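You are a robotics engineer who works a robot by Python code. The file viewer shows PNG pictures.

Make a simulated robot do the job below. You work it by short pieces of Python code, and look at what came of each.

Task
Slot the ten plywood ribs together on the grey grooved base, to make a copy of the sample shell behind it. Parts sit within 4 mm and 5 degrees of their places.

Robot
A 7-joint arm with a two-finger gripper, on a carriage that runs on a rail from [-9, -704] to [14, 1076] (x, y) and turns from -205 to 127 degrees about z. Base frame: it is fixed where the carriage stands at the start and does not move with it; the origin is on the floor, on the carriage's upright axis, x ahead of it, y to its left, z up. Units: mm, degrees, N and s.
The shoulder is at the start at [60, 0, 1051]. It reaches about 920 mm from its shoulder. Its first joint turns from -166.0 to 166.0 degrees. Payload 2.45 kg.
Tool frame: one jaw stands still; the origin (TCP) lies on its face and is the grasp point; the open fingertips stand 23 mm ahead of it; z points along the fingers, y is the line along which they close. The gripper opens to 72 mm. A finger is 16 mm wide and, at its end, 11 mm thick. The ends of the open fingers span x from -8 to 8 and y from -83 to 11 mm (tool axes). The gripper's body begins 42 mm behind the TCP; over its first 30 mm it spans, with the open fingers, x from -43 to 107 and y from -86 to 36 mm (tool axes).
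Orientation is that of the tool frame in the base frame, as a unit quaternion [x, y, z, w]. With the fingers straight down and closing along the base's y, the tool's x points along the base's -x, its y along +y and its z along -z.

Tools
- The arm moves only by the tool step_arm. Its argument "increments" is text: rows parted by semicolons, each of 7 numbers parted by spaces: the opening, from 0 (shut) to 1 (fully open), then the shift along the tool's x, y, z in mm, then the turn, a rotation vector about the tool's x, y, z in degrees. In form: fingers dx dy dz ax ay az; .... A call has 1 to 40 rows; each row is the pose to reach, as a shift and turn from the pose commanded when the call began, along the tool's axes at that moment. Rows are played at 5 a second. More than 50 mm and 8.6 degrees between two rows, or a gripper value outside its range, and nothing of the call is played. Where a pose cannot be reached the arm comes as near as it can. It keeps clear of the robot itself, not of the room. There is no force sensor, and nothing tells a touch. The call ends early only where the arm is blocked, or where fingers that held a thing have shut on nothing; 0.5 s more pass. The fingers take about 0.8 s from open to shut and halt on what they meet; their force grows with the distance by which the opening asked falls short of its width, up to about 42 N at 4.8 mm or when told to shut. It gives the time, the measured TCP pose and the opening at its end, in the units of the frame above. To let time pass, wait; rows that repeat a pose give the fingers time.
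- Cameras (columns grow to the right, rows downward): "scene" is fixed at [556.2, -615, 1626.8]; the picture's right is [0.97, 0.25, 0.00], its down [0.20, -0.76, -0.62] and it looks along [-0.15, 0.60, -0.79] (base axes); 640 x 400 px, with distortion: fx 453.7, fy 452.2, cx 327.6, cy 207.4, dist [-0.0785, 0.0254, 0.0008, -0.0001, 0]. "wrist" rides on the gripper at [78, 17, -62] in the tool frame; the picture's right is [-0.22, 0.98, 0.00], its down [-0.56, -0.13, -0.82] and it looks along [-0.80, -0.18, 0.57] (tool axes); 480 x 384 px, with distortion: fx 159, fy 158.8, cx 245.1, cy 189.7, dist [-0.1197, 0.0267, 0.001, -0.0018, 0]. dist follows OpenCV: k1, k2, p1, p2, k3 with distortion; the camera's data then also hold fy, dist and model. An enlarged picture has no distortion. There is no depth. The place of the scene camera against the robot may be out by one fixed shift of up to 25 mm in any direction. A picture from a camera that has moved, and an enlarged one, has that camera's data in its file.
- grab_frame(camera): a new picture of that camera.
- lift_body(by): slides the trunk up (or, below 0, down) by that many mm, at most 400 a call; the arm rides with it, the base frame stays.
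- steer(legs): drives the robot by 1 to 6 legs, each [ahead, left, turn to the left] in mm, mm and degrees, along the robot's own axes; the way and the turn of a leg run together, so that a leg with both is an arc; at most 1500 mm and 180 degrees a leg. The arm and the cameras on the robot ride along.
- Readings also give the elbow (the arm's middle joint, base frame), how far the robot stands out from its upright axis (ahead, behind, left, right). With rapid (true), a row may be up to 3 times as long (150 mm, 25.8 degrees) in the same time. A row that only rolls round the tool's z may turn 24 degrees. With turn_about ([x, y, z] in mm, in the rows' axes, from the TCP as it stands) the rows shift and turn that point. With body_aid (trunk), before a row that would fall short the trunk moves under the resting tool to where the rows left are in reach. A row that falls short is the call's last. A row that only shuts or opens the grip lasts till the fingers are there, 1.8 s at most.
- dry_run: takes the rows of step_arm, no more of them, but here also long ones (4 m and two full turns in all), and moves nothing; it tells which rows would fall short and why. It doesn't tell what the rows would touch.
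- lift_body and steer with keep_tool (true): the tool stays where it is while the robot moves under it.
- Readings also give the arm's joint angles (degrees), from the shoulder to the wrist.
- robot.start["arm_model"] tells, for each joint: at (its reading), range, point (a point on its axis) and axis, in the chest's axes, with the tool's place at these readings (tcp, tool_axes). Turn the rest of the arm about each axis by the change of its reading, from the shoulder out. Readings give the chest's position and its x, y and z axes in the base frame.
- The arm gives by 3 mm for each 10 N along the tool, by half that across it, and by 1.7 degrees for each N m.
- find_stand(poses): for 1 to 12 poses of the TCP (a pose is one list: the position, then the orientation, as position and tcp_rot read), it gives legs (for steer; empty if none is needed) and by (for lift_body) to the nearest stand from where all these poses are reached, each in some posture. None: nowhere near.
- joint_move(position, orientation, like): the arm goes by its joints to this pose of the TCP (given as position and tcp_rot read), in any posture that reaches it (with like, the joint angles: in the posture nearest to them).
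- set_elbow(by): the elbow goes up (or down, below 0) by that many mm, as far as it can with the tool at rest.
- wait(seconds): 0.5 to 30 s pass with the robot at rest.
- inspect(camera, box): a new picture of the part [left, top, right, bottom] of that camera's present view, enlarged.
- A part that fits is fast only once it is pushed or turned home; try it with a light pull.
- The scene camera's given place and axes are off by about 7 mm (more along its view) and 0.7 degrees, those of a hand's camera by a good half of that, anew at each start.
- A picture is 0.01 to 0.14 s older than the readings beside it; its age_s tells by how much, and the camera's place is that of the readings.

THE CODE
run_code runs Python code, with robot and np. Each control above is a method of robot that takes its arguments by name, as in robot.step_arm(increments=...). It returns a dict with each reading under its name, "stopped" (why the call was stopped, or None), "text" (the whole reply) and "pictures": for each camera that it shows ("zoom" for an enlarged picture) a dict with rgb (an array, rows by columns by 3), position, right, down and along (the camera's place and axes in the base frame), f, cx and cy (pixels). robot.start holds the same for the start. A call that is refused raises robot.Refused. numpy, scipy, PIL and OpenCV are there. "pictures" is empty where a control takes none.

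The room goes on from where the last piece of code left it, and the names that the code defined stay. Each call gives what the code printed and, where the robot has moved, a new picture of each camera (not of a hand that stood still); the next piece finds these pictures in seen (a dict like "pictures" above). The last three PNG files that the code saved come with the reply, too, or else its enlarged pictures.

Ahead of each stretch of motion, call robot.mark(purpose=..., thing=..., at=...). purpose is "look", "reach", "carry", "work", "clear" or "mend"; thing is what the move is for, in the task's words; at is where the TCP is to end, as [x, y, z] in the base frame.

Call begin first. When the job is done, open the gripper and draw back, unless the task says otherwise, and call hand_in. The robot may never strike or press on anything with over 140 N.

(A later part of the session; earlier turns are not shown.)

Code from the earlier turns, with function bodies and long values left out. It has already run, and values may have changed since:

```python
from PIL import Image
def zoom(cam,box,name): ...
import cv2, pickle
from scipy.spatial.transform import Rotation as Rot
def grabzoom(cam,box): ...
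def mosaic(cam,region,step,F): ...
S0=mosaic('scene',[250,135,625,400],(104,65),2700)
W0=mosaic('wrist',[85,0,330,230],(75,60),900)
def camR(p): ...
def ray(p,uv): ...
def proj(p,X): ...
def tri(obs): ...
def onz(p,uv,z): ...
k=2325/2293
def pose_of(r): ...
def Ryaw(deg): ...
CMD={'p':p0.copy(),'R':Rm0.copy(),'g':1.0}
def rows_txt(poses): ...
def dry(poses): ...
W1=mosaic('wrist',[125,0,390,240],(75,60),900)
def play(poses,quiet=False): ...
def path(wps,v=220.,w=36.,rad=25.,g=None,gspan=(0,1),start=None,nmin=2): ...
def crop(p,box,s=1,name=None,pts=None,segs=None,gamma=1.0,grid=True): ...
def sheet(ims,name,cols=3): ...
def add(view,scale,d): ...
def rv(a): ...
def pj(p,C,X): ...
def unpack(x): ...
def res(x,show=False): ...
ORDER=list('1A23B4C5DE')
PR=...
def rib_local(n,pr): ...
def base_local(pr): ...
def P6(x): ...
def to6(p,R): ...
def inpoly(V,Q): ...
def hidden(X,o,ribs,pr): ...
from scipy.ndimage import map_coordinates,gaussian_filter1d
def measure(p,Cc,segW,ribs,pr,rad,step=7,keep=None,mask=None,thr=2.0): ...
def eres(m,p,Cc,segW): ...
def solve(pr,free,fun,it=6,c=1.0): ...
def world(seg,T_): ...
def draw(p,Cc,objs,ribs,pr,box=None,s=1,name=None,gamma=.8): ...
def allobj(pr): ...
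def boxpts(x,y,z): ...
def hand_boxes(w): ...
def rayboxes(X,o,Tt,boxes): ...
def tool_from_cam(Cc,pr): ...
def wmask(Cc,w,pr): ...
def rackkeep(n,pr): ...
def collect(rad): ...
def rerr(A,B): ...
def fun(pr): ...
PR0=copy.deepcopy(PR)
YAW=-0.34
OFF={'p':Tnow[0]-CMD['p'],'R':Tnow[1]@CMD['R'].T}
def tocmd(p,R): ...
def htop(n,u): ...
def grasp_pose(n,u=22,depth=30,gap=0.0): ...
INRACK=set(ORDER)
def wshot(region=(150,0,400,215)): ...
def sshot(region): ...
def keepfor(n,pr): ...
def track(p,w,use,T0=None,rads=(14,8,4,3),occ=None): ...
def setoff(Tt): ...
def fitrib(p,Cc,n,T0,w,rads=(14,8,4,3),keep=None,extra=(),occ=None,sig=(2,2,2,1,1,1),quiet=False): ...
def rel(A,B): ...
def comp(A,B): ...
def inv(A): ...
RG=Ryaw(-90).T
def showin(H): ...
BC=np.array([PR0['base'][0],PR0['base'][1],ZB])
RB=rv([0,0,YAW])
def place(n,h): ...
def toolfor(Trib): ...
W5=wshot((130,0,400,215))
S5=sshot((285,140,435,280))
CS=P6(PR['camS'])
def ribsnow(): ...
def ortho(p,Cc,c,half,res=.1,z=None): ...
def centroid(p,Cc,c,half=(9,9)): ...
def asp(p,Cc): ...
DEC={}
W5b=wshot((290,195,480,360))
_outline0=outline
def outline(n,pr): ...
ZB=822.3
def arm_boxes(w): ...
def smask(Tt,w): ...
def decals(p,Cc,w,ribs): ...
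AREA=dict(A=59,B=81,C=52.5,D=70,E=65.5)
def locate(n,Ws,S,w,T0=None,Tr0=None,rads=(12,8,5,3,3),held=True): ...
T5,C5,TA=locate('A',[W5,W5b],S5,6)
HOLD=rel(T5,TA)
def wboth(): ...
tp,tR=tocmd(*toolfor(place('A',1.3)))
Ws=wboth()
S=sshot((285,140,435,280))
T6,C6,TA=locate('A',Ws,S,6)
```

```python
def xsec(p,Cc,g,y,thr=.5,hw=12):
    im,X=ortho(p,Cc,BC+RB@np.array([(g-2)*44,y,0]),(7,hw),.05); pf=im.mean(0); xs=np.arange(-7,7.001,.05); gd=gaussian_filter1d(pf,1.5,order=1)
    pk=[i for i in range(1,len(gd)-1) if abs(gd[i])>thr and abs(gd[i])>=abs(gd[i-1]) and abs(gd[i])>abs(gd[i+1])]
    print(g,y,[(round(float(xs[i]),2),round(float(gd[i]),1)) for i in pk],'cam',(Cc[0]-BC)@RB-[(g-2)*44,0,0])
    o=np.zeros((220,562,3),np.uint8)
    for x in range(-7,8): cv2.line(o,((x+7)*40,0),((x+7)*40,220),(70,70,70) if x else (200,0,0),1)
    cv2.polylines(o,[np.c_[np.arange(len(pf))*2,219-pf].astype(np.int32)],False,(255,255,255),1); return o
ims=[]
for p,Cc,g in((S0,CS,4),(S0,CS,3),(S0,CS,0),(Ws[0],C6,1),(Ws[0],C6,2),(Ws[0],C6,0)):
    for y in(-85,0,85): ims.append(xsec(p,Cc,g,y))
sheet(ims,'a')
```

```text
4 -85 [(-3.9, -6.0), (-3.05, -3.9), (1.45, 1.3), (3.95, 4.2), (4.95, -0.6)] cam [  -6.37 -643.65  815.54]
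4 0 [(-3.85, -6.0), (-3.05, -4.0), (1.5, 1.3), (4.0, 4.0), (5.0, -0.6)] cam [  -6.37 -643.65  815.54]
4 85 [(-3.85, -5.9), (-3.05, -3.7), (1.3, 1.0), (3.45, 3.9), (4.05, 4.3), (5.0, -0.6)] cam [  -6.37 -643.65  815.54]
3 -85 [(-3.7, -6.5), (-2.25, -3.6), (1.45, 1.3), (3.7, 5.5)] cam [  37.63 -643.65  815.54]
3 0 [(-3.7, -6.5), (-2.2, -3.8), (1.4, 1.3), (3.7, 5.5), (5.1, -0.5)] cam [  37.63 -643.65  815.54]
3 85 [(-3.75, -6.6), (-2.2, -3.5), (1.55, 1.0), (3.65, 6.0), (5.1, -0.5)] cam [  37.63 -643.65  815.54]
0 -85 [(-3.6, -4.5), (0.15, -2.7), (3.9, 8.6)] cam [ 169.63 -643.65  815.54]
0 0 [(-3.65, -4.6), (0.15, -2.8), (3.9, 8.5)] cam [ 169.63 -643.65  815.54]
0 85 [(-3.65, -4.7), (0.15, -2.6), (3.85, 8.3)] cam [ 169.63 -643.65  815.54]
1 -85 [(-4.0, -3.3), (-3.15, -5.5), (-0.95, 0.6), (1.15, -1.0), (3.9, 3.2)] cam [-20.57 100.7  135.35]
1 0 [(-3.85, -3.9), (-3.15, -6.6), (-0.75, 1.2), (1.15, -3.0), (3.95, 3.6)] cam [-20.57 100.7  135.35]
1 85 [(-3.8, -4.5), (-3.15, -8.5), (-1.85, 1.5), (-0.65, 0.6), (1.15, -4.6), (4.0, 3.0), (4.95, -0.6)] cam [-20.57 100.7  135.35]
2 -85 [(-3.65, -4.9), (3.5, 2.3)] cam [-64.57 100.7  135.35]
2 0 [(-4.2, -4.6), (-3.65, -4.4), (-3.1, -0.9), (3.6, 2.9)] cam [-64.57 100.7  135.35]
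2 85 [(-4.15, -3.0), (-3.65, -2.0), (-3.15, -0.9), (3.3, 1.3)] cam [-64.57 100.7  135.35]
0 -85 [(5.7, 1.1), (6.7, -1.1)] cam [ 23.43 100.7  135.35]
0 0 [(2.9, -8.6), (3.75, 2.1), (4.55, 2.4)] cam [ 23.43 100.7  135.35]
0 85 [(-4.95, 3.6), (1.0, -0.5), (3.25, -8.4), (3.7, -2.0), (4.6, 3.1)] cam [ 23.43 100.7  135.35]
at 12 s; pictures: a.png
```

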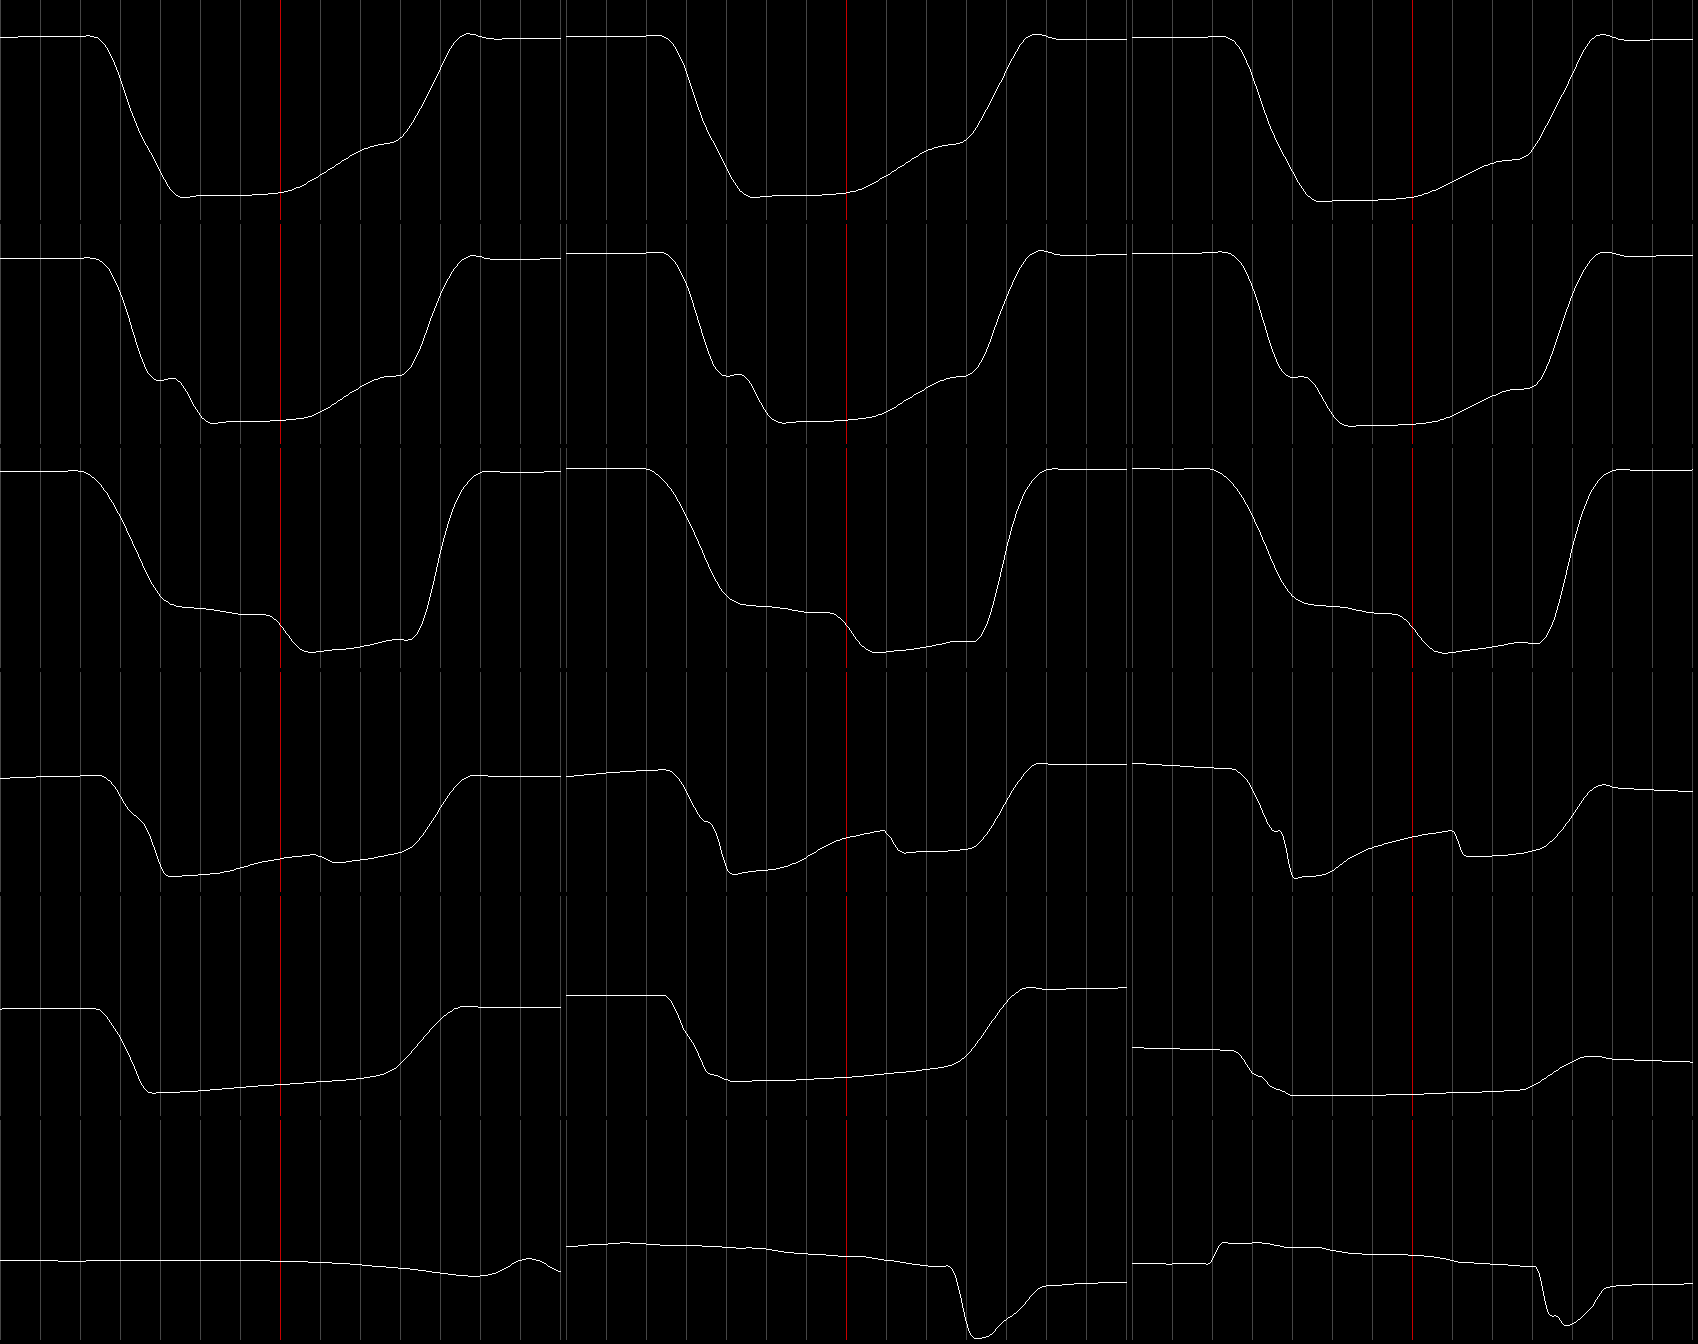

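```python
BC[0]+=0.2; PR['base'][0]+=0.2
setoff(T6); HOLD=rel(T6,TA)
a=tocmd(*toolfor(place('A',0.4))); b=tocmd(*toolfor(place('A',-5)))
r=play([(a[0],a[1],0)]+path([b],v=12,start=(a[0],a[1],0)))
Ws=wboth(); S=sshot((285,140,435,280)); T6,C6,TA=locate('A',Ws,S,6)
draw(S,CS,allobj(PR).values(),ribsnow(),PR,[100,100,500,620],1.5,'b');
```

```text
t 13.9 cmd [410.41  48.42 891.23] read-cmd [-0.81 -0.12  0.57] cam-cmd [-0.73 -1.2   0.3 ] rot [ 0.01  0.09 -0.24] w 6.1 j [-29.3, 33.9, -1.5, 127.2, -2.8, 22.0, 111.1] trunk [-534.0, 56.0]
 fit w1:1/0.70 wA:288/0.14 w2:10/0.03 w3:5/0.21 wB:114/0.09 w4:122/0.20 wC:257/0.14 w5:151/0.12 wD:330/0.08 wE:90/0.18 sA:200/0.15 dec 1[-0.3  0.1] B[-0.1 -0.6] C[-0.1 -0.3] D[0.2 0.2] E[-0.4  0. ]
 tool [408.84  47.13 892.49] true-cmd [-1.56 -1.28  1.26] [ 0.    0.06 -0.15]
  in hand [-21.16  -2.41  74.13] [ 0.07 -0.02 -0.8 ]
 rib vs place: across,along,height [ 0.09 -0.06 -3.93] pitch,lean,yaw [-0.02  0.2  -0.07]
at 14 s; pictures: scene, wrist, b.png
```

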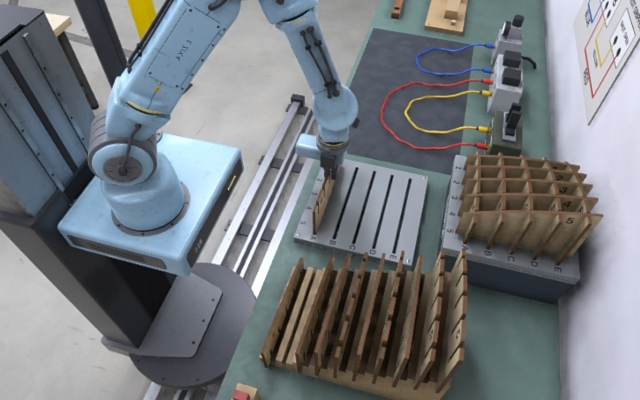

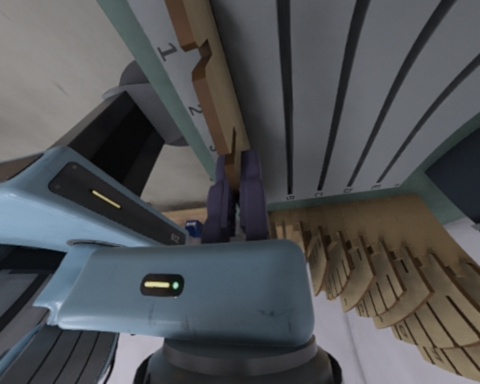

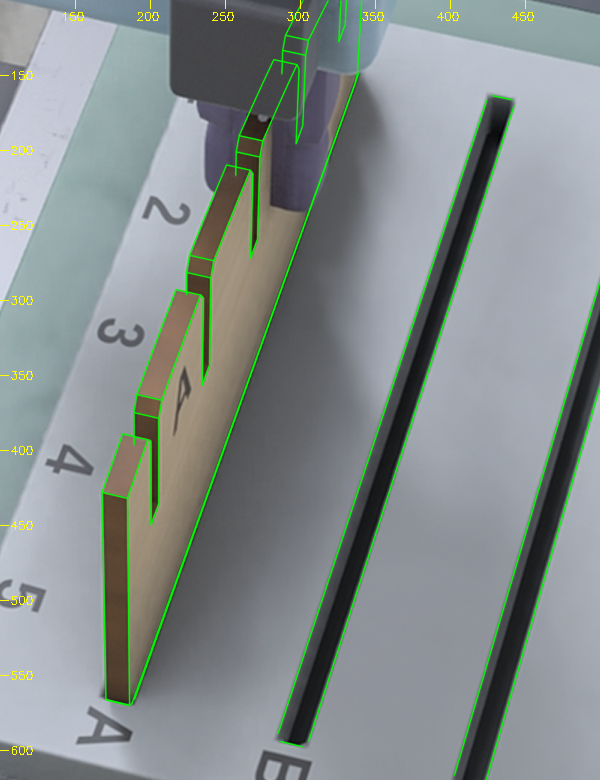

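```python
robot.mark(purpose='work',thing='plywood rib A',at=toolfor(place('A',-16))[0].tolist())
r=play(path([(CMD['p']+[0,0,-14],CMD['R'])],v=25))
setoff_z=None
T0=comp(place('A',-16),inv(HOLD))
Ws=wboth(); S=sshot((285,140,435,280)); T6,C6,TA=locate('A',Ws,S,6,T0=T0)
draw(S,CS,allobj(PR).values(),ribsnow(),PR,[100,100,500,620],1.5,'b');
```

```text
t 15.3 cmd [410.41  48.42 877.23] read-cmd [0.19 0.08 3.17] cam-cmd [-0.53 -1.1   4.1 ] rot [ 0.09  0.01 -0.24] w 6.1 j [-29.2, 35.6, -1.3, 127.2, -2.0, 20.0, 111.4] trunk [-534.0, 56.0]
 fit wA:288/0.12 w2:4/0.06 wB:122/0.08 w4:123/0.17 wC:263/0.13 w5:161/0.13 wD:310/0.11 wE:24/0.20 sA:192/0.18 dec 1[-0.3  0.1] B[-0.3 -0.6] 2[0.  0.2] C[-0.2 -0.3] D[0.3 0.2] E[-0.4  0. ] C[ 0.1 -0.6] D[ 0.1 -0. ]
 tool [408.79  47.57 881.01] true-cmd [-1.62 -0.84  3.78] [ 0.07 -0.03 -0.18]
  in hand [-21.23  -2.4   74.08] [ 0.08 -0.07 -0.86]
 rib vs place: across,along,height [  0.13   0.4  -15.39] pitch,lean,yaw [-0.02  0.13 -0.03]
at 15 s; pictures: scene, wrist, b.png
```

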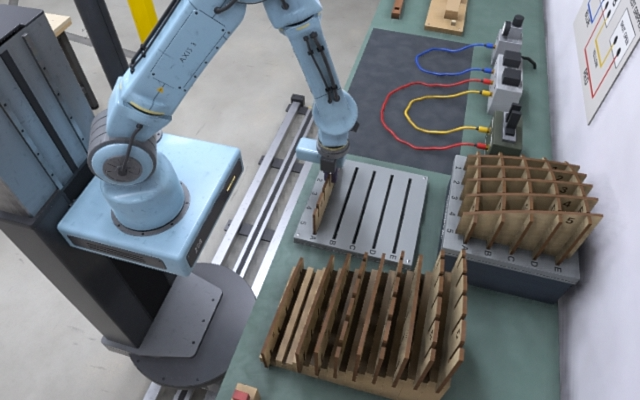

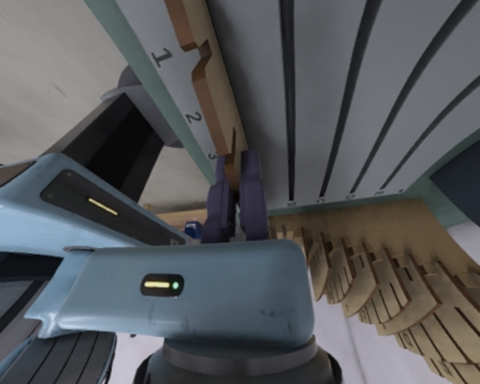

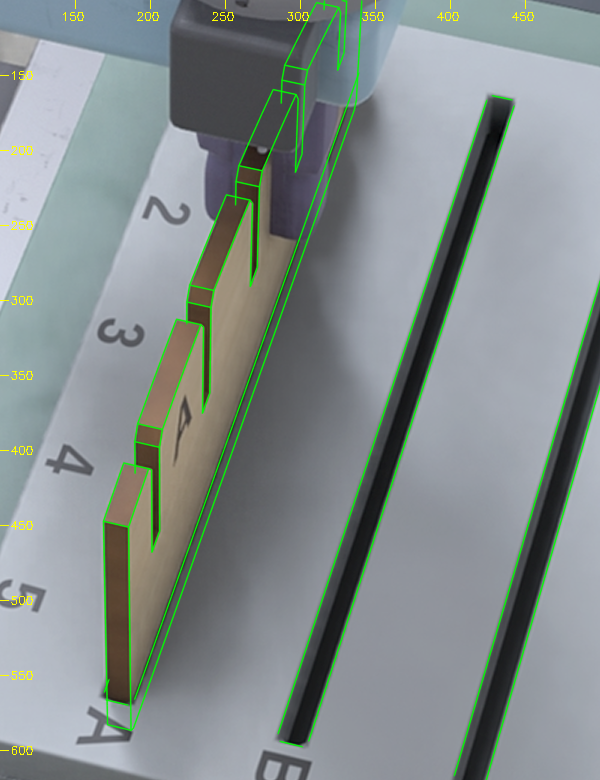

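```python
CW0,CW1=P6(PR['camW0']),P6(PR['camW1'])
sd_={}
for n,a,b in(('1',(1245,210),(1376,992)),('2',(1233,298),(1284,1007)),('3',(1220,388),(1197,1021)),('4',(1207,483),(1112,1035)),('5',(1194,584),(1031,1047))):
    X,e=tri([(asp(S0,CS),np.array(a)*k),(asp(W1,CW1),b)]); obs=[]
    for p,Cc in((S0,CS),(W1,CW1)):
        c=centroid(p,Cc,X,(8,8)); obs.append((asp(p,Cc),pj(p,Cc,c[0])[0]))
    X,e=tri(obs); sd_[n]=X-DEC[n]; print(n,X,e,sd_[n]@RB)
sh=np.mean(list(sd_.values()),0)
SR={n:(place(n,-15.5 if n.isalpha() else .3)[0]+sh,place(n,0)[1]) for n in ORDER}
save={n:PR['pose'+n].copy() for n in ORDER}
for n in ORDER: PR['pose'+n]=to6(*SR[n])
for n in ORDER:
    Tn=fitrib(W1,CW1,n,SR[n],72,rads=(4,3,2),keep=lambda X,I:X[:,2]>ZB+sh[2]+2,extra=[(S0,CS,None),(W0,CW0,wmask(CW0,72,PR))],sig=(1,1,1,.02,.02,.1),quiet=True)
    e=rel((place(n,0)[0]+sh,place(n,0)[1]),Tn); print(n,e[0],Rot.from_matrix(e[1]).as_rotvec(degrees=True))
draw(S0,CS,allobj(PR).values(),ribsnow(),PR,[1150,80,2200,880],1.3,'a')
for n in ORDER: PR['pose'+n]=save[n]
```

```text
1 [678.32 112.63 912.46] [0.07, 0.07] [305.01  -0.04  89.66]
2 [678.38  68.6  912.51] [0.01, 0.01] [305.01   0.04  89.71]
3 [678.4   24.17 912.61] [0.01, 0.01] [304.98  -0.04  89.75]
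4 [678.03 -19.75 912.29] [0.02, 0.02] [304.98   0.01  89.59]
5 [678.08 -63.2  912.3 ] [0.05, 0.05] [305.01  -0.02  89.75]
1 [ 0.12 -0.02  0.21] [ 0.   -0.    0.02]
A [  0.05   0.04 -15.51] [0.   0.   0.01]
2 [ 0.08 -0.01  0.41] [ 0.    0.   -0.02]
3 [0.05 0.   0.37] [ 0.    0.   -0.02]
B [  0.09   0.1  -15.76] [0.   0.   0.01]
4 [ 0.07 -0.04  0.13] [ 0.   -0.    0.01]
C [  0.07   0.11 -15.88] [-0.    0.    0.01]
5 [ 0.14 -0.05  0.07] [ 0.   -0.    0.04]
D [  0.1    0.19 -15.96] [ 0.    0.   -0.01]
E [ -0.    -0.01 -15.74] [-0.    0.   -0.02]
at 15 s; pictures: a.png
```

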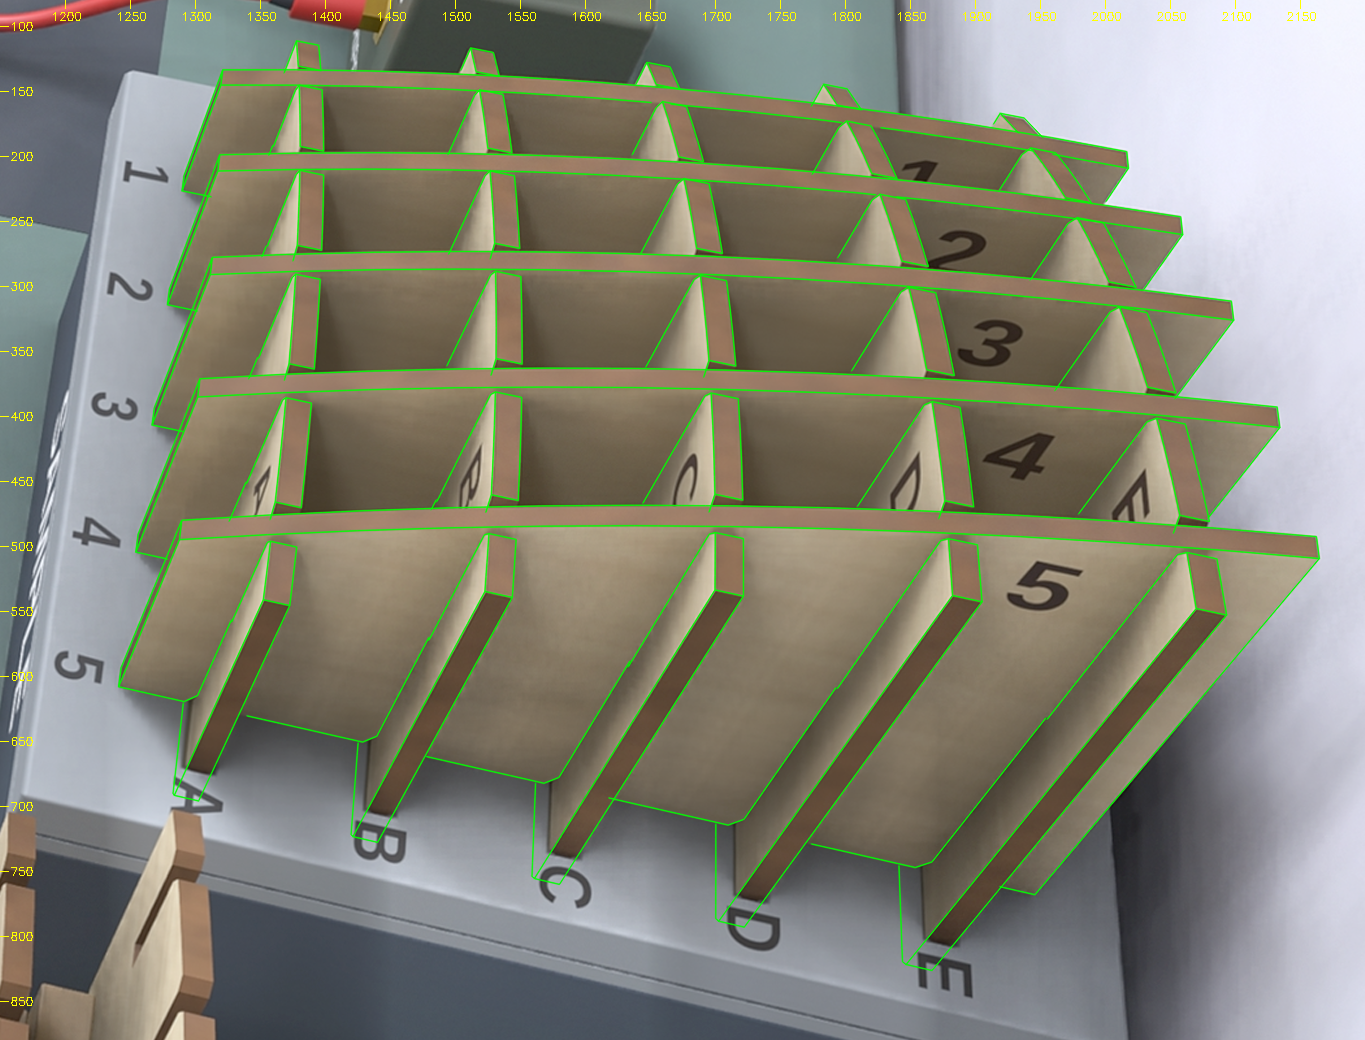

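```python
SAMPLE=dict(SR)
def path2(wps,vs,rad=30.,w=38.,acc=450.,gs=None,start=None):
    """rounded path; vs: speed limit per leg; gs: (fraction of time, opening) pairs"""
    st=start or (CMD['p'],CMD['R'],CMD['g'])
    Pp=np.array([st[0]]+[np.array(a[0],float) for a in wps]); Rs=Rot.from_matrix([st[1]]+[a[1] for a in wps])
    Q=np.c_[Pp,(Rs*Rs[0].inv()).as_rotvec(degrees=True)]; pts=[Q[0]]; vl=[]
    def line(b,v):
        a=pts[-1]; m=max(2,int(np.linalg.norm(b-a)/.5))
        for t in np.linspace(0,1,m+1)[1:]: pts.append(a+(b-a)*t); vl.append(v)
    for i in range(1,len(Q)-1):
        l0=np.linalg.norm(Pp[i]-Pp[i-1]); l1=np.linalg.norm(Pp[i+1]-Pp[i]); rr=rad[i-1] if hasattr(rad,'__len__') else rad
        r0,r1=rr if hasattr(rr,'__len__') else (min(rr,l0/2),min(rr,l1/2))
        a=Q[i]+(Q[i-1]-Q[i])*r0/l0; b=Q[i]+(Q[i+1]-Q[i])*r1/l1; line(a,vs[i-1])
        for t in np.linspace(0,1,41)[1:]: pts.append((1-t)**2*a+2*t*(1-t)*Q[i]+t*t*b); vl.append(vs[i-1]*(1-t)+vs[i]*t)
    line(Q[-1],vs[-1]); pts=np.array(pts); d=np.diff(pts,axis=0); dl=np.linalg.norm(d[:,:3],axis=1); da=np.linalg.norm(d[:,3:],axis=1); ds=np.maximum(np.hypot(dl,da),1e-9)
    vl=np.minimum(vl,w*ds/np.maximum(da,1e-12)); v=np.r_[0,np.minimum(vl[1:],vl[:-1]),0]
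    for i in range(len(ds)): v[i+1]=min(v[i+1],np.sqrt(v[i]**2+2*acc*ds[i]))
    for i in range(len(ds))[::-1]: v[i]=min(v[i],np.sqrt(v[i+1]**2+2*acc*.6*ds[i]))
    Tm=np.r_[0,np.cumsum(2*ds/np.maximum(v[1:]+v[:-1],1e-6))]; n=max(2,int(np.ceil(Tm[-1]*5))); gs=np.array(gs or [(0,st[2]),(1,st[2])]); out=[]
    for i in range(1,n+1):
        qq=np.array([np.interp(i/n*Tm[-1],Tm,pts[:,j]) for j in range(6)])
        out.append((qq[:3],(Rot.from_rotvec(qq[3:],degrees=True)*Rs[0]).as_matrix(),float(np.interp(i/n,gs[:,0],gs[:,1]))))
    return out
def ribcloud(n,T_):
    V=outline(n,PR); g=np.array([(u,h) for u in np.arange(-110,110.1,2.5) for h in list(np.arange(0,htop(n,u),4))+[htop(n,u)]])
    return world(np.r_[np.c_[np.full(len(g),-3),g],np.c_[np.full(len(g),3),g]],T_)
RACKC=np.concatenate([world(boxpts(np.r_[np.linspace(-16,-3.6,4),np.linspace(3.6,16,4)],np.arange(-100,101,4),(-10,0,6,13)),(PR0['pose'+n][:3],RB)) for n in ORDER])
SAMPC=np.concatenate([ribcloud(n,SAMPLE[n])[::2] for n in ORDER]+[world(boxpts(np.arange(-130,131,5),np.arange(-130,131,5),(0,-30,-60)),(BC+sh,RB))])
def sdbox(X,b):
    b=np.array(b,float); q=np.abs(X-b.mean(1))-(b[:,1]-b[:,0])/2; return (np.linalg.norm(np.maximum(q,0),axis=1)+np.minimum(q.max(1),0)).min()
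def clearance(ps,held=None,skip=()):
    ob={n:ribcloud(n,P6(PR['pose'+n])) for n in ORDER if n!=held}; ob['rack']=RACKC; ob['sample']=SAMPC; out=[]; prev=(CMD['p'],CMD['R'])
    for p,R,g in ps:
        best=(99,'')
        for t in(.5,1):
            pp=prev[0]+(p-prev[0])*t; Rr=rv(rerr(R,prev[1])*t)@prev[1]; Tt=(pp+offat(pp,Rr)[0],Rr)
            for n,X in ob.items():
                Xl=(X-Tt[0])@Tt[1]
                for j,b in enumerate(arm_boxes(max(6,g*72))):
                    if j<2 and n in skip: continue
                    best=min(best,(round(float(sdbox(Xl,b))),'%s/%d'%(n,j)))
                if held:
                    Tb=comp(Tt,HOLD); best=min(best,(round(float(sdbox((X-Tb[0])@Tb[1],((-3,3),(-110,110),(0,htop(held,-80)))))),n+'/rib'))
        out.append('%d:%s'%best); prev=(p,R)
    print('clear',' '.join(out))
# how the reached pose differs from the commanded one (free-air samples)
SMP=[((430,-262,985),-90,(-.12,-.95,.32),(-.02,.12,-.22)),((437.6,-251,895.5),-90,(1.04,-1.53,.81),(-.1,.22,-.26)),((408,48.6,898.7),-90,(-2.12,-1.54,1.39),(-.1,-.3,.34)),
     ((410,48.7,896),-90,(-1.92,-1.24,.2),(.02,-.13,.03)),((410,48.4,891),-90,(-1.56,-1.28,1.26),(0,.06,-.15))]
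def yawof(R): return np.degrees(np.arctan2(-R[0,1],R[1,1]))
def offat(p,R):
    def feat(p,y): return np.r_[3,(np.array(p)-[420,-100,900])/300,(y+90)/90*1.5]
    def mean(p): return np.r_[-.65-.0078*(p[1]+100),-1.35+.0078*(p[0]-420),.7,0,0,0]
    A=np.array([feat(s[0],s[1]) for s in SMP]); Y=np.array([np.r_[s[2],s[3]]-mean(s[0]) for s in SMP])
    o=mean(p)+feat(p,yawof(R))@np.linalg.solve(A.T@A+.3*np.eye(5),A.T@Y); return o[:3],rv(o[3:])
def cmdfor(Tt):
    o=offat(*Tt); return Tt[0]-o[0],o[1].T@Tt[1]
def expect(): OFF['p'],OFF['R']=offat(CMD['p'],CMD['R'])
def learn(Tt): SMP.append((tuple(CMD['p']),yawof(CMD['R']),tuple(Tt[0]-CMD['p']),tuple(rerr(Tt[1],CMD['R'])))); setoff(Tt)
def grasp_pose(n,u=22,depth=30,gap=0.0):
    p=PR0['pose'+n][:3]; return p+RB@np.array([2.7+gap,u,htop(n,u)-depth+23]),Ryaw(-90+YAW-.68)
GO=0.25
def plan_next(prev,n,u=22,depth=30,up=45):
    gp,gR=cmdfor(grasp_pose(n,u,depth,gap=1.5)); c,Rc=CMD['p'],CMD['R']; side=Rc[:,1]
    rel_=[(c+[0,0,1.5],Rc,GO*.6),(c+side*1.0+[0,0,3],Rc,GO)]
    top=gp+[1.5,0,depth+28]; a=c+side*2.5+[0,0,up+20]
    ps=path2([(c+side*2.5+[0,0,12],Rc),(a,Rc),(top,gR),(gp+[.5,0,10],gR),(gp,gR)],[90,130,260,90,30],rad=[4,(20,45),(45,18),4],start=rel_[-1])
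    return rel_,ps,gp
rel_,ps,gp=plan_next('A','B'); print(len(ps)); clearance(rel_+ps)
robot.mark(purpose='clear',thing='plywood rib A',at=rel_[-1][0].tolist()); play(rel_)
robot.mark(purpose='reach',thing='plywood rib B',at=gp.tolist()); play(ps)
expect(); W=wshot(); Cg,Tg=track(W,18,sorted(INRACK)); learn(Tg); g=grasp_pose('B'); print('err',Tg[0]-g[0],rerr(Tg[1],g[1]))
draw(W,Cg,allobj(PR).values(),ribsnow(),PR,None,.5,'a');
```

```text
15
clear -1:A/0 -1:A/0 0:A/0 1:A/0 9:A/0 26:A/1 36:A/1 48:A/1 54:B/0 34:B/0 26:B/0 20:4/0 10:B/0 1:B/0 1:B/0 0:B/0 0:B/0
t 16.2 cmd [411.41  48.4  880.23] read-cmd [-0.61  0.   -0.03] cam-cmd [-1.23 -1.18  0.9 ] rot [ 0.09  0.01 -0.24] w 17.8 j [-29.1, 35.5, -1.3, 127.3, -2.0, 20.0, 111.3] trunk [-534.0, 56.0]
t 19.8 cmd [ 533.86 -252.01  947.9 ] read-cmd [ 0.34  1.41 -1.  ] cam-cmd [-0.91 -2.38 -1.02] rot [ 0.43 -0.19  0.16] w 17.8 j [11.7, 34.5, -2.3, 108.2, -8.4, 43.2, 63.6] trunk [-534.0, 56.0]
track n 1009 med 0.26 in 0.92 tool [ 534.39 -251.88  947.35] true-cmd [ 0.53  0.13 -0.54] [ 0.35 -0.19  0.18]
err [ 1.61  0.56 -1.14] [ 0.41 -0.33  0.38]
at 20 s; pictures: scene, wrist, a.png
```

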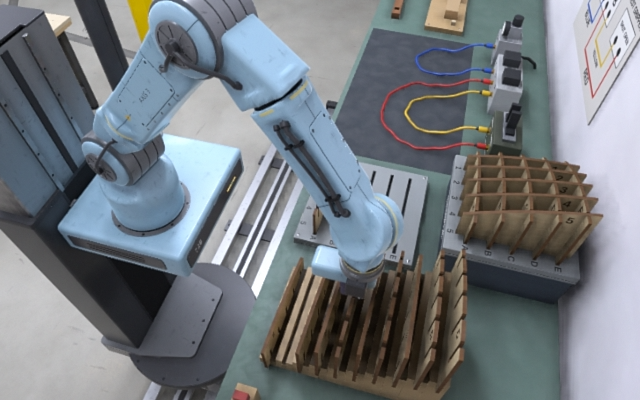

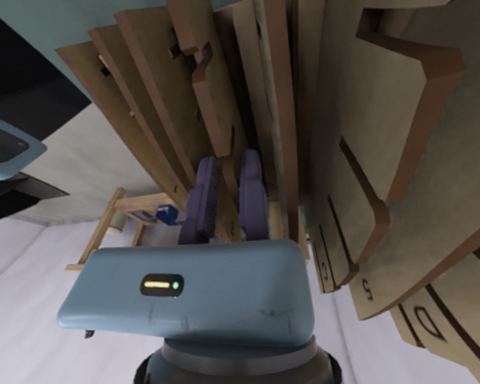

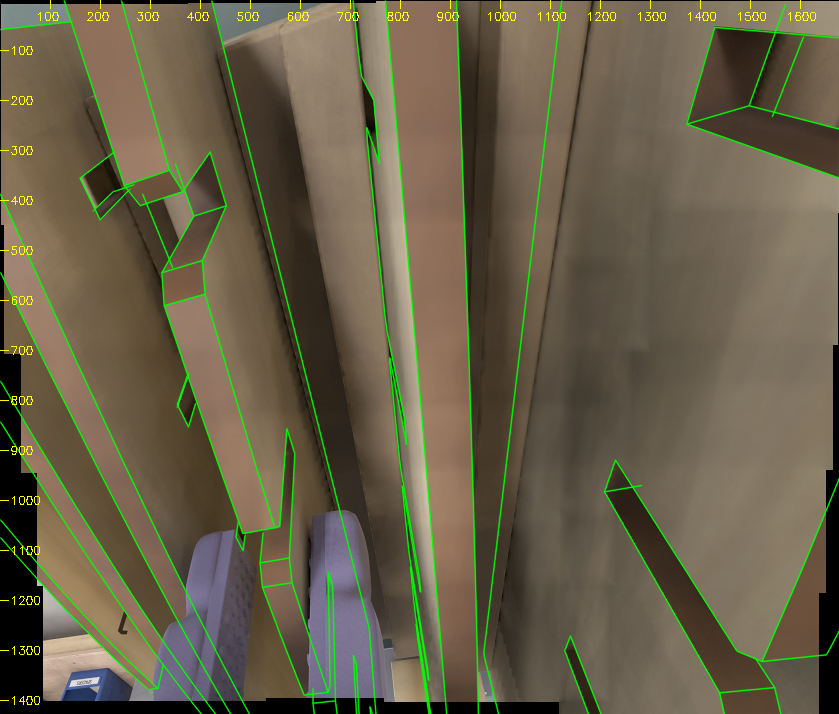

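```python
def grip(n,Tg,u=22,depth=30):
    global HOLD
    g=grasp_pose(n,u,depth); dx=(g[0]-Tg[0])@RB[:,0]; dr=rerr(g[1],Tg[1])*[0,.4,.6]
    pc=CMD['p']+RB[:,0]*(dx+.2); Rc=rv(dr)@CMD['R']
    r=play([(pc,Rc,.17),(pc,Rc,0.0),(pc,Rc,0.0)])
    W=wshot(); Cc,Tt=track(W,6,[m for m in ORDER if m!=n]) if len(INRACK)>1 else (None,(CMD['p']+OFF['p'],OFF['R']@CMD['R']))
    Cc=comp(Tt,P6(PR['he'])); Tb=fitrib(W,Cc,n,P6(PR['pose'+n]),6,keep=rackkeep(n,PR)); HOLD=rel(Tt,Tb); showin(HOLD); print('  moved',to6(*Tb)-PR0['pose'+n])
    e=rerr(HOLD[1],RG); HOLD=comp((np.zeros(3),rv([0,0,-.68-e[2]])),HOLD)
    Image.fromarray(W['rgb'][::4,::4]).save('a.png')
def plan_carry(n,h=4.5,lift=45,dx=-6,ymid=10,over=45):
    tp,tR=cmdfor(toolfor(place(n,h))); c,Rc=CMD['p'],CMD['R']
    return path2([(c+[0,0,lift],Rc),(np.r_[c[0]+dx,ymid,c[2]+lift],tR),(tp+[0,0,over],tR),(tp+[0,0,6],tR),(tp,tR)],[110,240,160,80,15],rad=[(25,50),(50,40),(40,22),2])
grip('B',Tg)
ps=plan_carry('B'); print(len(ps)); clearance(ps,'B')
```

```text
t 20.6 cmd [ 532.45 -252.01  947.9 ] read-cmd [-0.45  0.41 -0.2 ] cam-cmd [ 0.04 -1.01 -0.77] rot [ 0.27  0.17 -0.09] w 6.0 j [11.4, 34.5, -2.6, 108.2, -8.6, 43.8, 64.0] trunk [-534.0, 56.0]
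track n 828 med 0.22 in 0.92 tool [ 532.95 -251.24  947.62] true-cmd [ 0.5   0.77 -0.28] [ 0.27  0.18 -0.08]
rib B n [332] med 0.18 in 0.99 [ 529.88 -273.48  860.39   -0.01    0.21   -0.23] sd [0.06 0.06 0.07 0.04 0.04 0.02]
  in hand [-22.79  -2.38  87.11] [ 0.04 -0.34 -0.89]
  moved [-0.07  0.95  0.05 -0.02  0.16  0.12]
15
clear 0:rack/rib 6:rack/rib 14:4/0 21:4/0 21:3/rib 19:3/rib 17:3/rib 22:3/rib 48:3/rib 54:A/rib 40:A/rib 30:A/1 25:A/1 24:A/1 24:A/1
at 21 s; pictures: scene, wrist, a.png
```

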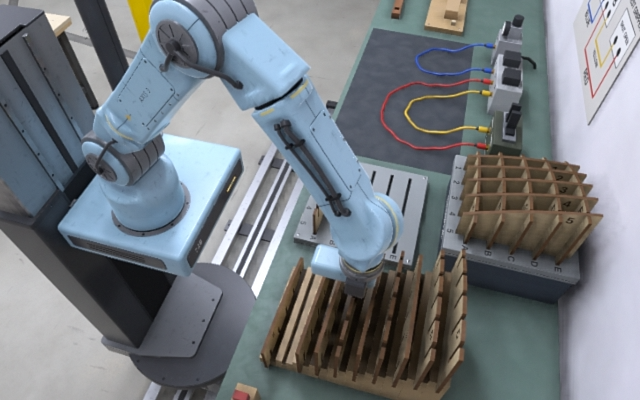

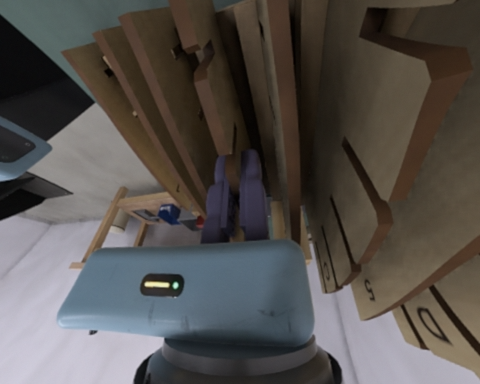

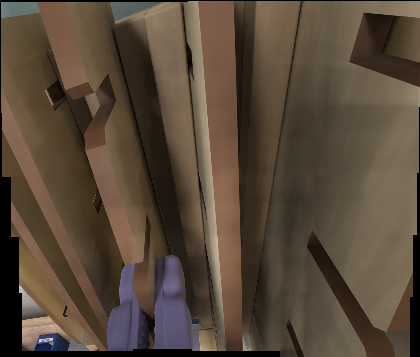

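```python
SREG=(285,120,450,280)
def look(n,T0=None,w=6,pic=True):
    global Ws,S,Tt,Cc,Tb,HOLD
    Ws=wboth(); S=sshot(SREG); Tt,Cc,Tb=locate(n,Ws,S,w,T0=T0); HOLD=rel(Tt,Tb)
    draw(S,CS,[allobj(PR)[n]],ribsnow(),PR,None,.8,'b')
robot.mark(purpose='carry',thing='plywood rib B',at=toolfor(place('B',-15.6))[0].tolist())
play(ps); INRACK.discard('B'); expect(); look('B'); learn(Tt)
```

```text
t 23.9 cmd [454.4   48.99 913.27] read-cmd [-0.8  -0.49 -1.27] cam-cmd [-0.32 -2.2   0.73] rot [ 0.09  0.15 -0.03] w 6.0 j [-25.7, 33.8, -0.4, 119.4, -6.6, 31.2, 107.3] trunk [-534.0, 56.0]
 fit wA:275/0.20 w2:2/0.25 wB:334/0.18 w3:13/0.07 w4:68/0.20 wC:181/0.15 w5:120/0.10 wD:301/0.08 wE:321/0.09 sB:276/0.19 dec C[ 0.1 -0.4] D[-0.1  0.2] E[-0.1 -0. ]
 tool [452.17  47.72 914.56] true-cmd [-2.24 -1.27  1.29] [-0.03  0.16 -0.04]
  in hand [-22.63  -2.53  87.37] [ 0.06 -0.18 -0.73]
 rib vs place: across,along,height [-0.94 -0.23  4.79] pitch,lean,yaw [ 0.1   0.31 -0.09]
at 24 s; pictures: scene, wrist, b.png
```

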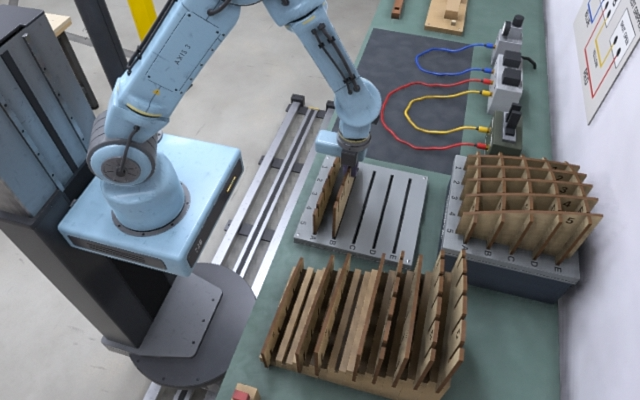

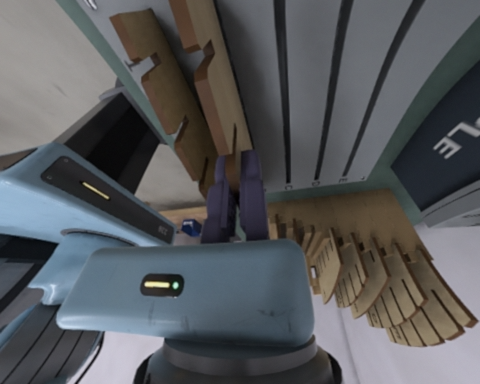

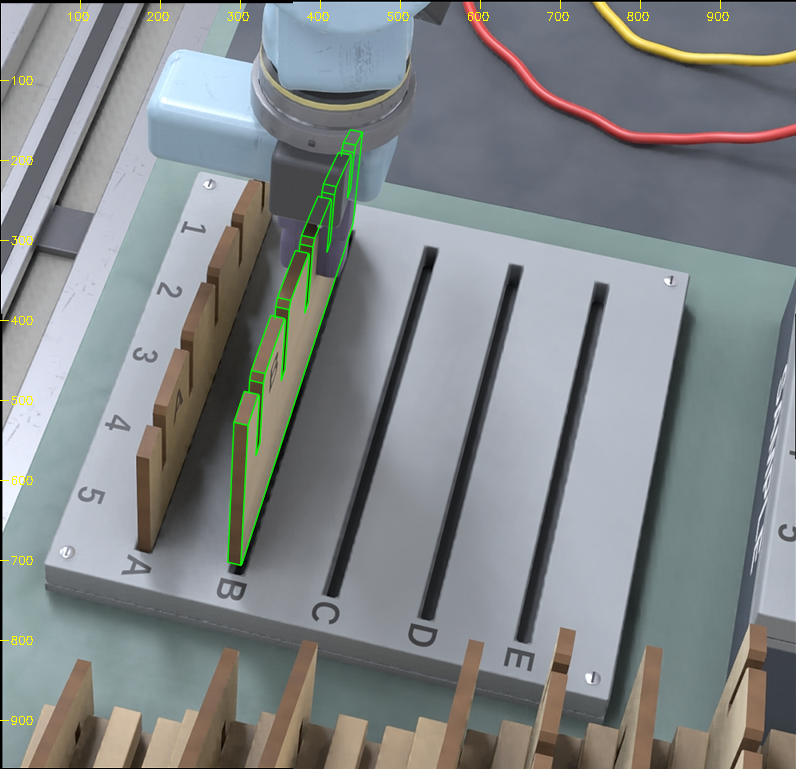

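```python
def enter(n,h0,h1,kl=.5,v=12,d=(0,0),along=.1):
    """trim the held rib's pose on the way down to h0, then go straight on to h1"""
    e=Rot.from_matrix(rel(place(n,0),Tb)[1]).as_rotvec(degrees=True)
    def tg(h): return tocmd(*toolfor(comp(place(n,h),(np.array([d[0],along+d[1],0]),rv([0,e[1]*(1-kl),0])))))
    a,b=tg(h0),tg(h1)
    return play(path2([a,b],[v,v],rad=.3) if h1<h0 else path2([a],[v]))
enter('B',2.2,-3.5); look('B')
```

```text
t 25.4 cmd [455.08  49.48 904.94] read-cmd [-1.08 -0.08  0.36] cam-cmd [-1.2  -2.03 -0.45] rot [ 0.19 -0.02 -0.27] w 6.0 j [-25.7, 34.8, -0.5, 119.6, -6.0, 29.3, 107.6] trunk [-534.0, 56.0]
 fit wA:273/0.16 wB:288/0.14 w3:7/0.12 w4:69/0.20 wC:184/0.14 w5:120/0.09 wD:315/0.08 wE:330/0.10 sB:219/0.14 dec C[ 0.2 -0.5] D[-0.1  0.2] E[-0.  -0.1]
 tool [453.37  48.06 905.55] true-cmd [-1.71 -1.42  0.61] [ 0.13  0.23 -0.11]
  in hand [-22.78  -2.54  87.16] [ 0.11 -0.32 -0.78]
 rib vs place: across,along,height [ 0.39  0.04 -4.04] pitch,lean,yaw [ 0.03  0.28 -0.02]
at 25 s; pictures: scene, wrist, b.png
```

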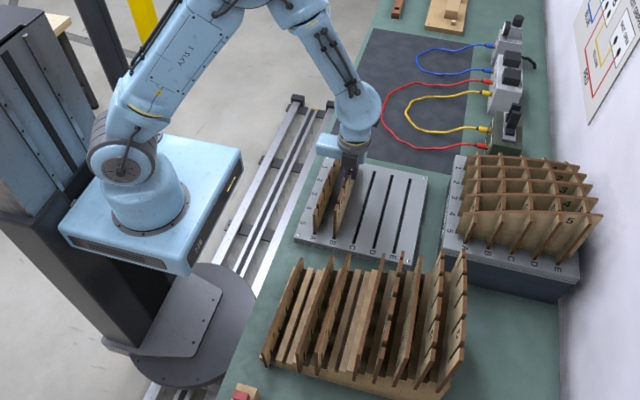

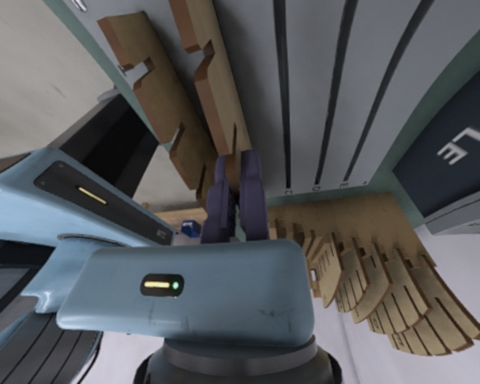

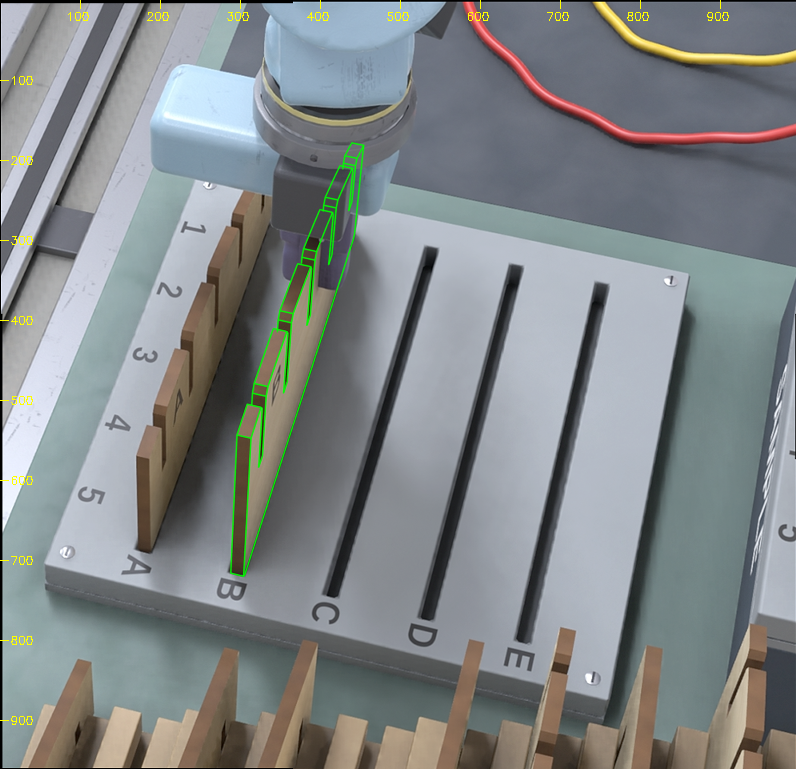

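```python
def seat(n,hs=-15.6,over=2.2,v=25):
    e=rel(place(n,0),Tb); ang=Rot.from_matrix(e[1]).as_rotvec(degrees=True)
    robot.mark(purpose='work',thing='plywood rib '+n,at=toolfor(place(n,hs))[0].tolist())
    Tg_=toolfor(comp(place(n,hs),(np.array([.1,.1,0]),np.eye(3))))
    dp=Tg_[0]-Tt[0]; dr=rerr(Tg_[1],Tt[1])
    play(path2([(CMD['p']+dp*[.7,.7,1]-[0,0,over],rv(dr*.7)@CMD['R'])],[v]))
    look(n,T0=Tg_)
seat('B')
```

```text
t 26.3 cmd [454.57  49.55 891.18] read-cmd [-0.97 -1.95  2.12] cam-cmd [ 0.54 -2.73  2.37] rot [ 0.13  0.1  -0.2 ] w 6.0 j [-25.9, 36.3, -0.7, 119.7, -5.5, 27.5, 108.1] trunk [-534.0, 56.0]
 fit wA:268/0.28 wB:288/0.17 w3:5/0.18 w4:72/0.21 wC:193/0.15 w5:126/0.11 wD:323/0.07 wE:281/0.10 sB:213/0.14 dec C[ 0.  -0.4] D[-0.   0.2] E[ 0.1 -0. ]
 tool [453.06  47.97 894.13] true-cmd [-1.51 -1.58  2.95] [ 0.2   0.2  -0.13]
  in hand [-22.77  -2.63  87.23] [ 0.15 -0.3  -0.77]
 rib vs place: across,along,height [  0.33   0.04 -15.55] pitch,lean,yaw [ 0.1   0.1  -0.04]
at 26 s; pictures: scene, wrist, b.png
```

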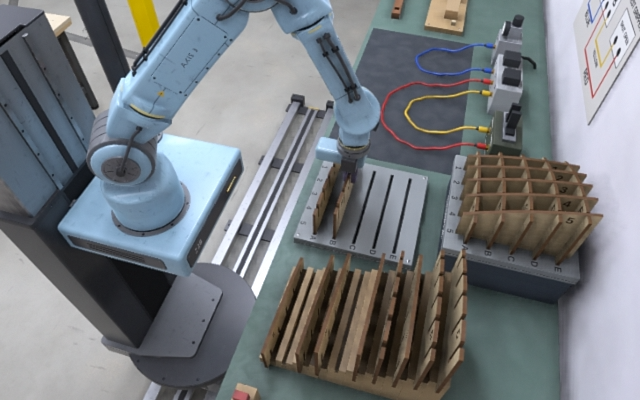

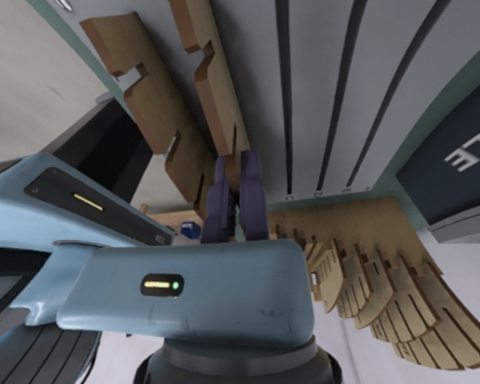

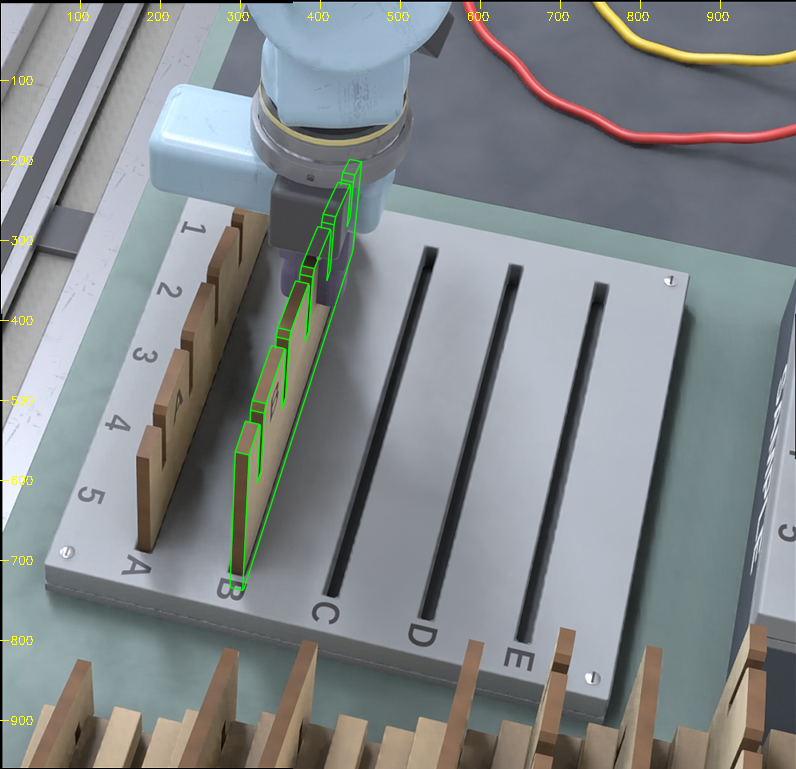

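```python
def fetch(prev,n,u=22,depth=30,up=45,planned=None):
    global Tg
    rel_,ps,gp=planned or plan_next(prev,n,u,depth,up); clearance(rel_+ps)
    robot.mark(purpose='clear',thing='plywood rib '+prev,at=rel_[-1][0].tolist()); play(rel_)
    robot.mark(purpose='reach',thing='plywood rib '+n,at=gp.tolist()); r=play(ps); assert r['stopped'] is None
    expect(); W=wshot(); Cg,Tg=track(W,18,sorted(INRACK)); learn(Tg); g=grasp_pose(n,u,depth); print('err',Tg[0]-g[0],rerr(Tg[1],g[1]))
    assert np.linalg.norm(Tg[0]-g[0])<4.5
    grip(n,Tg,u,depth)
fetch('B','C')
ps=plan_carry('C'); print(len(ps)); clearance(ps,'C')
```

```text
clear -2:B/0 -1:B/0 0:B/0 1:B/0 10:B/0 28:B/1 38:B/1 54:B/1 58:4/0 36:C/0 25:C/0 22:C/0 11:C/0 1:C/0 1:C/0 1:C/0 0:C/0
t 26.9 cmd [455.57  49.54 894.19] read-cmd [-0.27 -1.64  0.51] cam-cmd [-0.86 -2.81 -0.94] rot [ 0.13  0.1  -0.12] w 18.0 j [-25.8, 36.3, -0.6, 119.5, -5.5, 27.7, 107.9] trunk [-534.0, 56.0]
t 30.3 cmd [ 597.98 -253.29  985.53] read-cmd [ 0.12 -0.91 -0.23] cam-cmd [ 0.23 -2.3  -0.78] rot [-0.06 -0.25 -0.12] w 18.0 j [10.0, 38.1, -2.8, 92.6, -13.0, 57.4, 61.9] trunk [-534.0, 56.0]
track n 1092 med 0.32 in 0.84 tool [ 598.83 -253.39  984.62] true-cmd [ 0.85 -0.1  -0.91] [ 0.11 -0.29  0.01]
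err [ 1.96 -0.48 -0.87] [-0.07 -0.29  0.02]
t 31.4 cmd [ 596.21 -253.28  985.53] read-cmd [-0.81 -0.32 -1.03] cam-cmd [-0.55 -1.61  0.06] rot [-0.06  0.12 -0.11] w 6.0 j [9.9, 38.0, -3.0, 92.8, -13.3, 57.7, 62.0] trunk [-534.0, 56.0]
track n 833 med 0.22 in 0.90 tool [ 596.52 -252.87  984.23] true-cmd [ 0.3  0.4 -1.3] [ 0.03 -0.01 -0.01]
rib C n [358] med 0.17 in 1.00 [ 593.53 -274.63  886.11   -0.01    0.11   -0.28] sd [0.06 0.06 0.06 0.04 0.03 0.02]
  in hand [-21.54  -2.4   98.18] [-0.    0.14 -0.75]
  moved [-0.5   0.26 -0.05 -0.01  0.11  0.06]
16
clear 0:rack/rib 7:rack/rib 14:5/0 23:4/rib 21:4/rib 19:4/rib 17:4/rib 21:4/rib 46:4/rib 63:4/rib 52:B/rib 39:B/rib 28:B/1 24:B/1 24:B/1 24:B/1
at 31 s; pictures: scene, wrist, a.png
```

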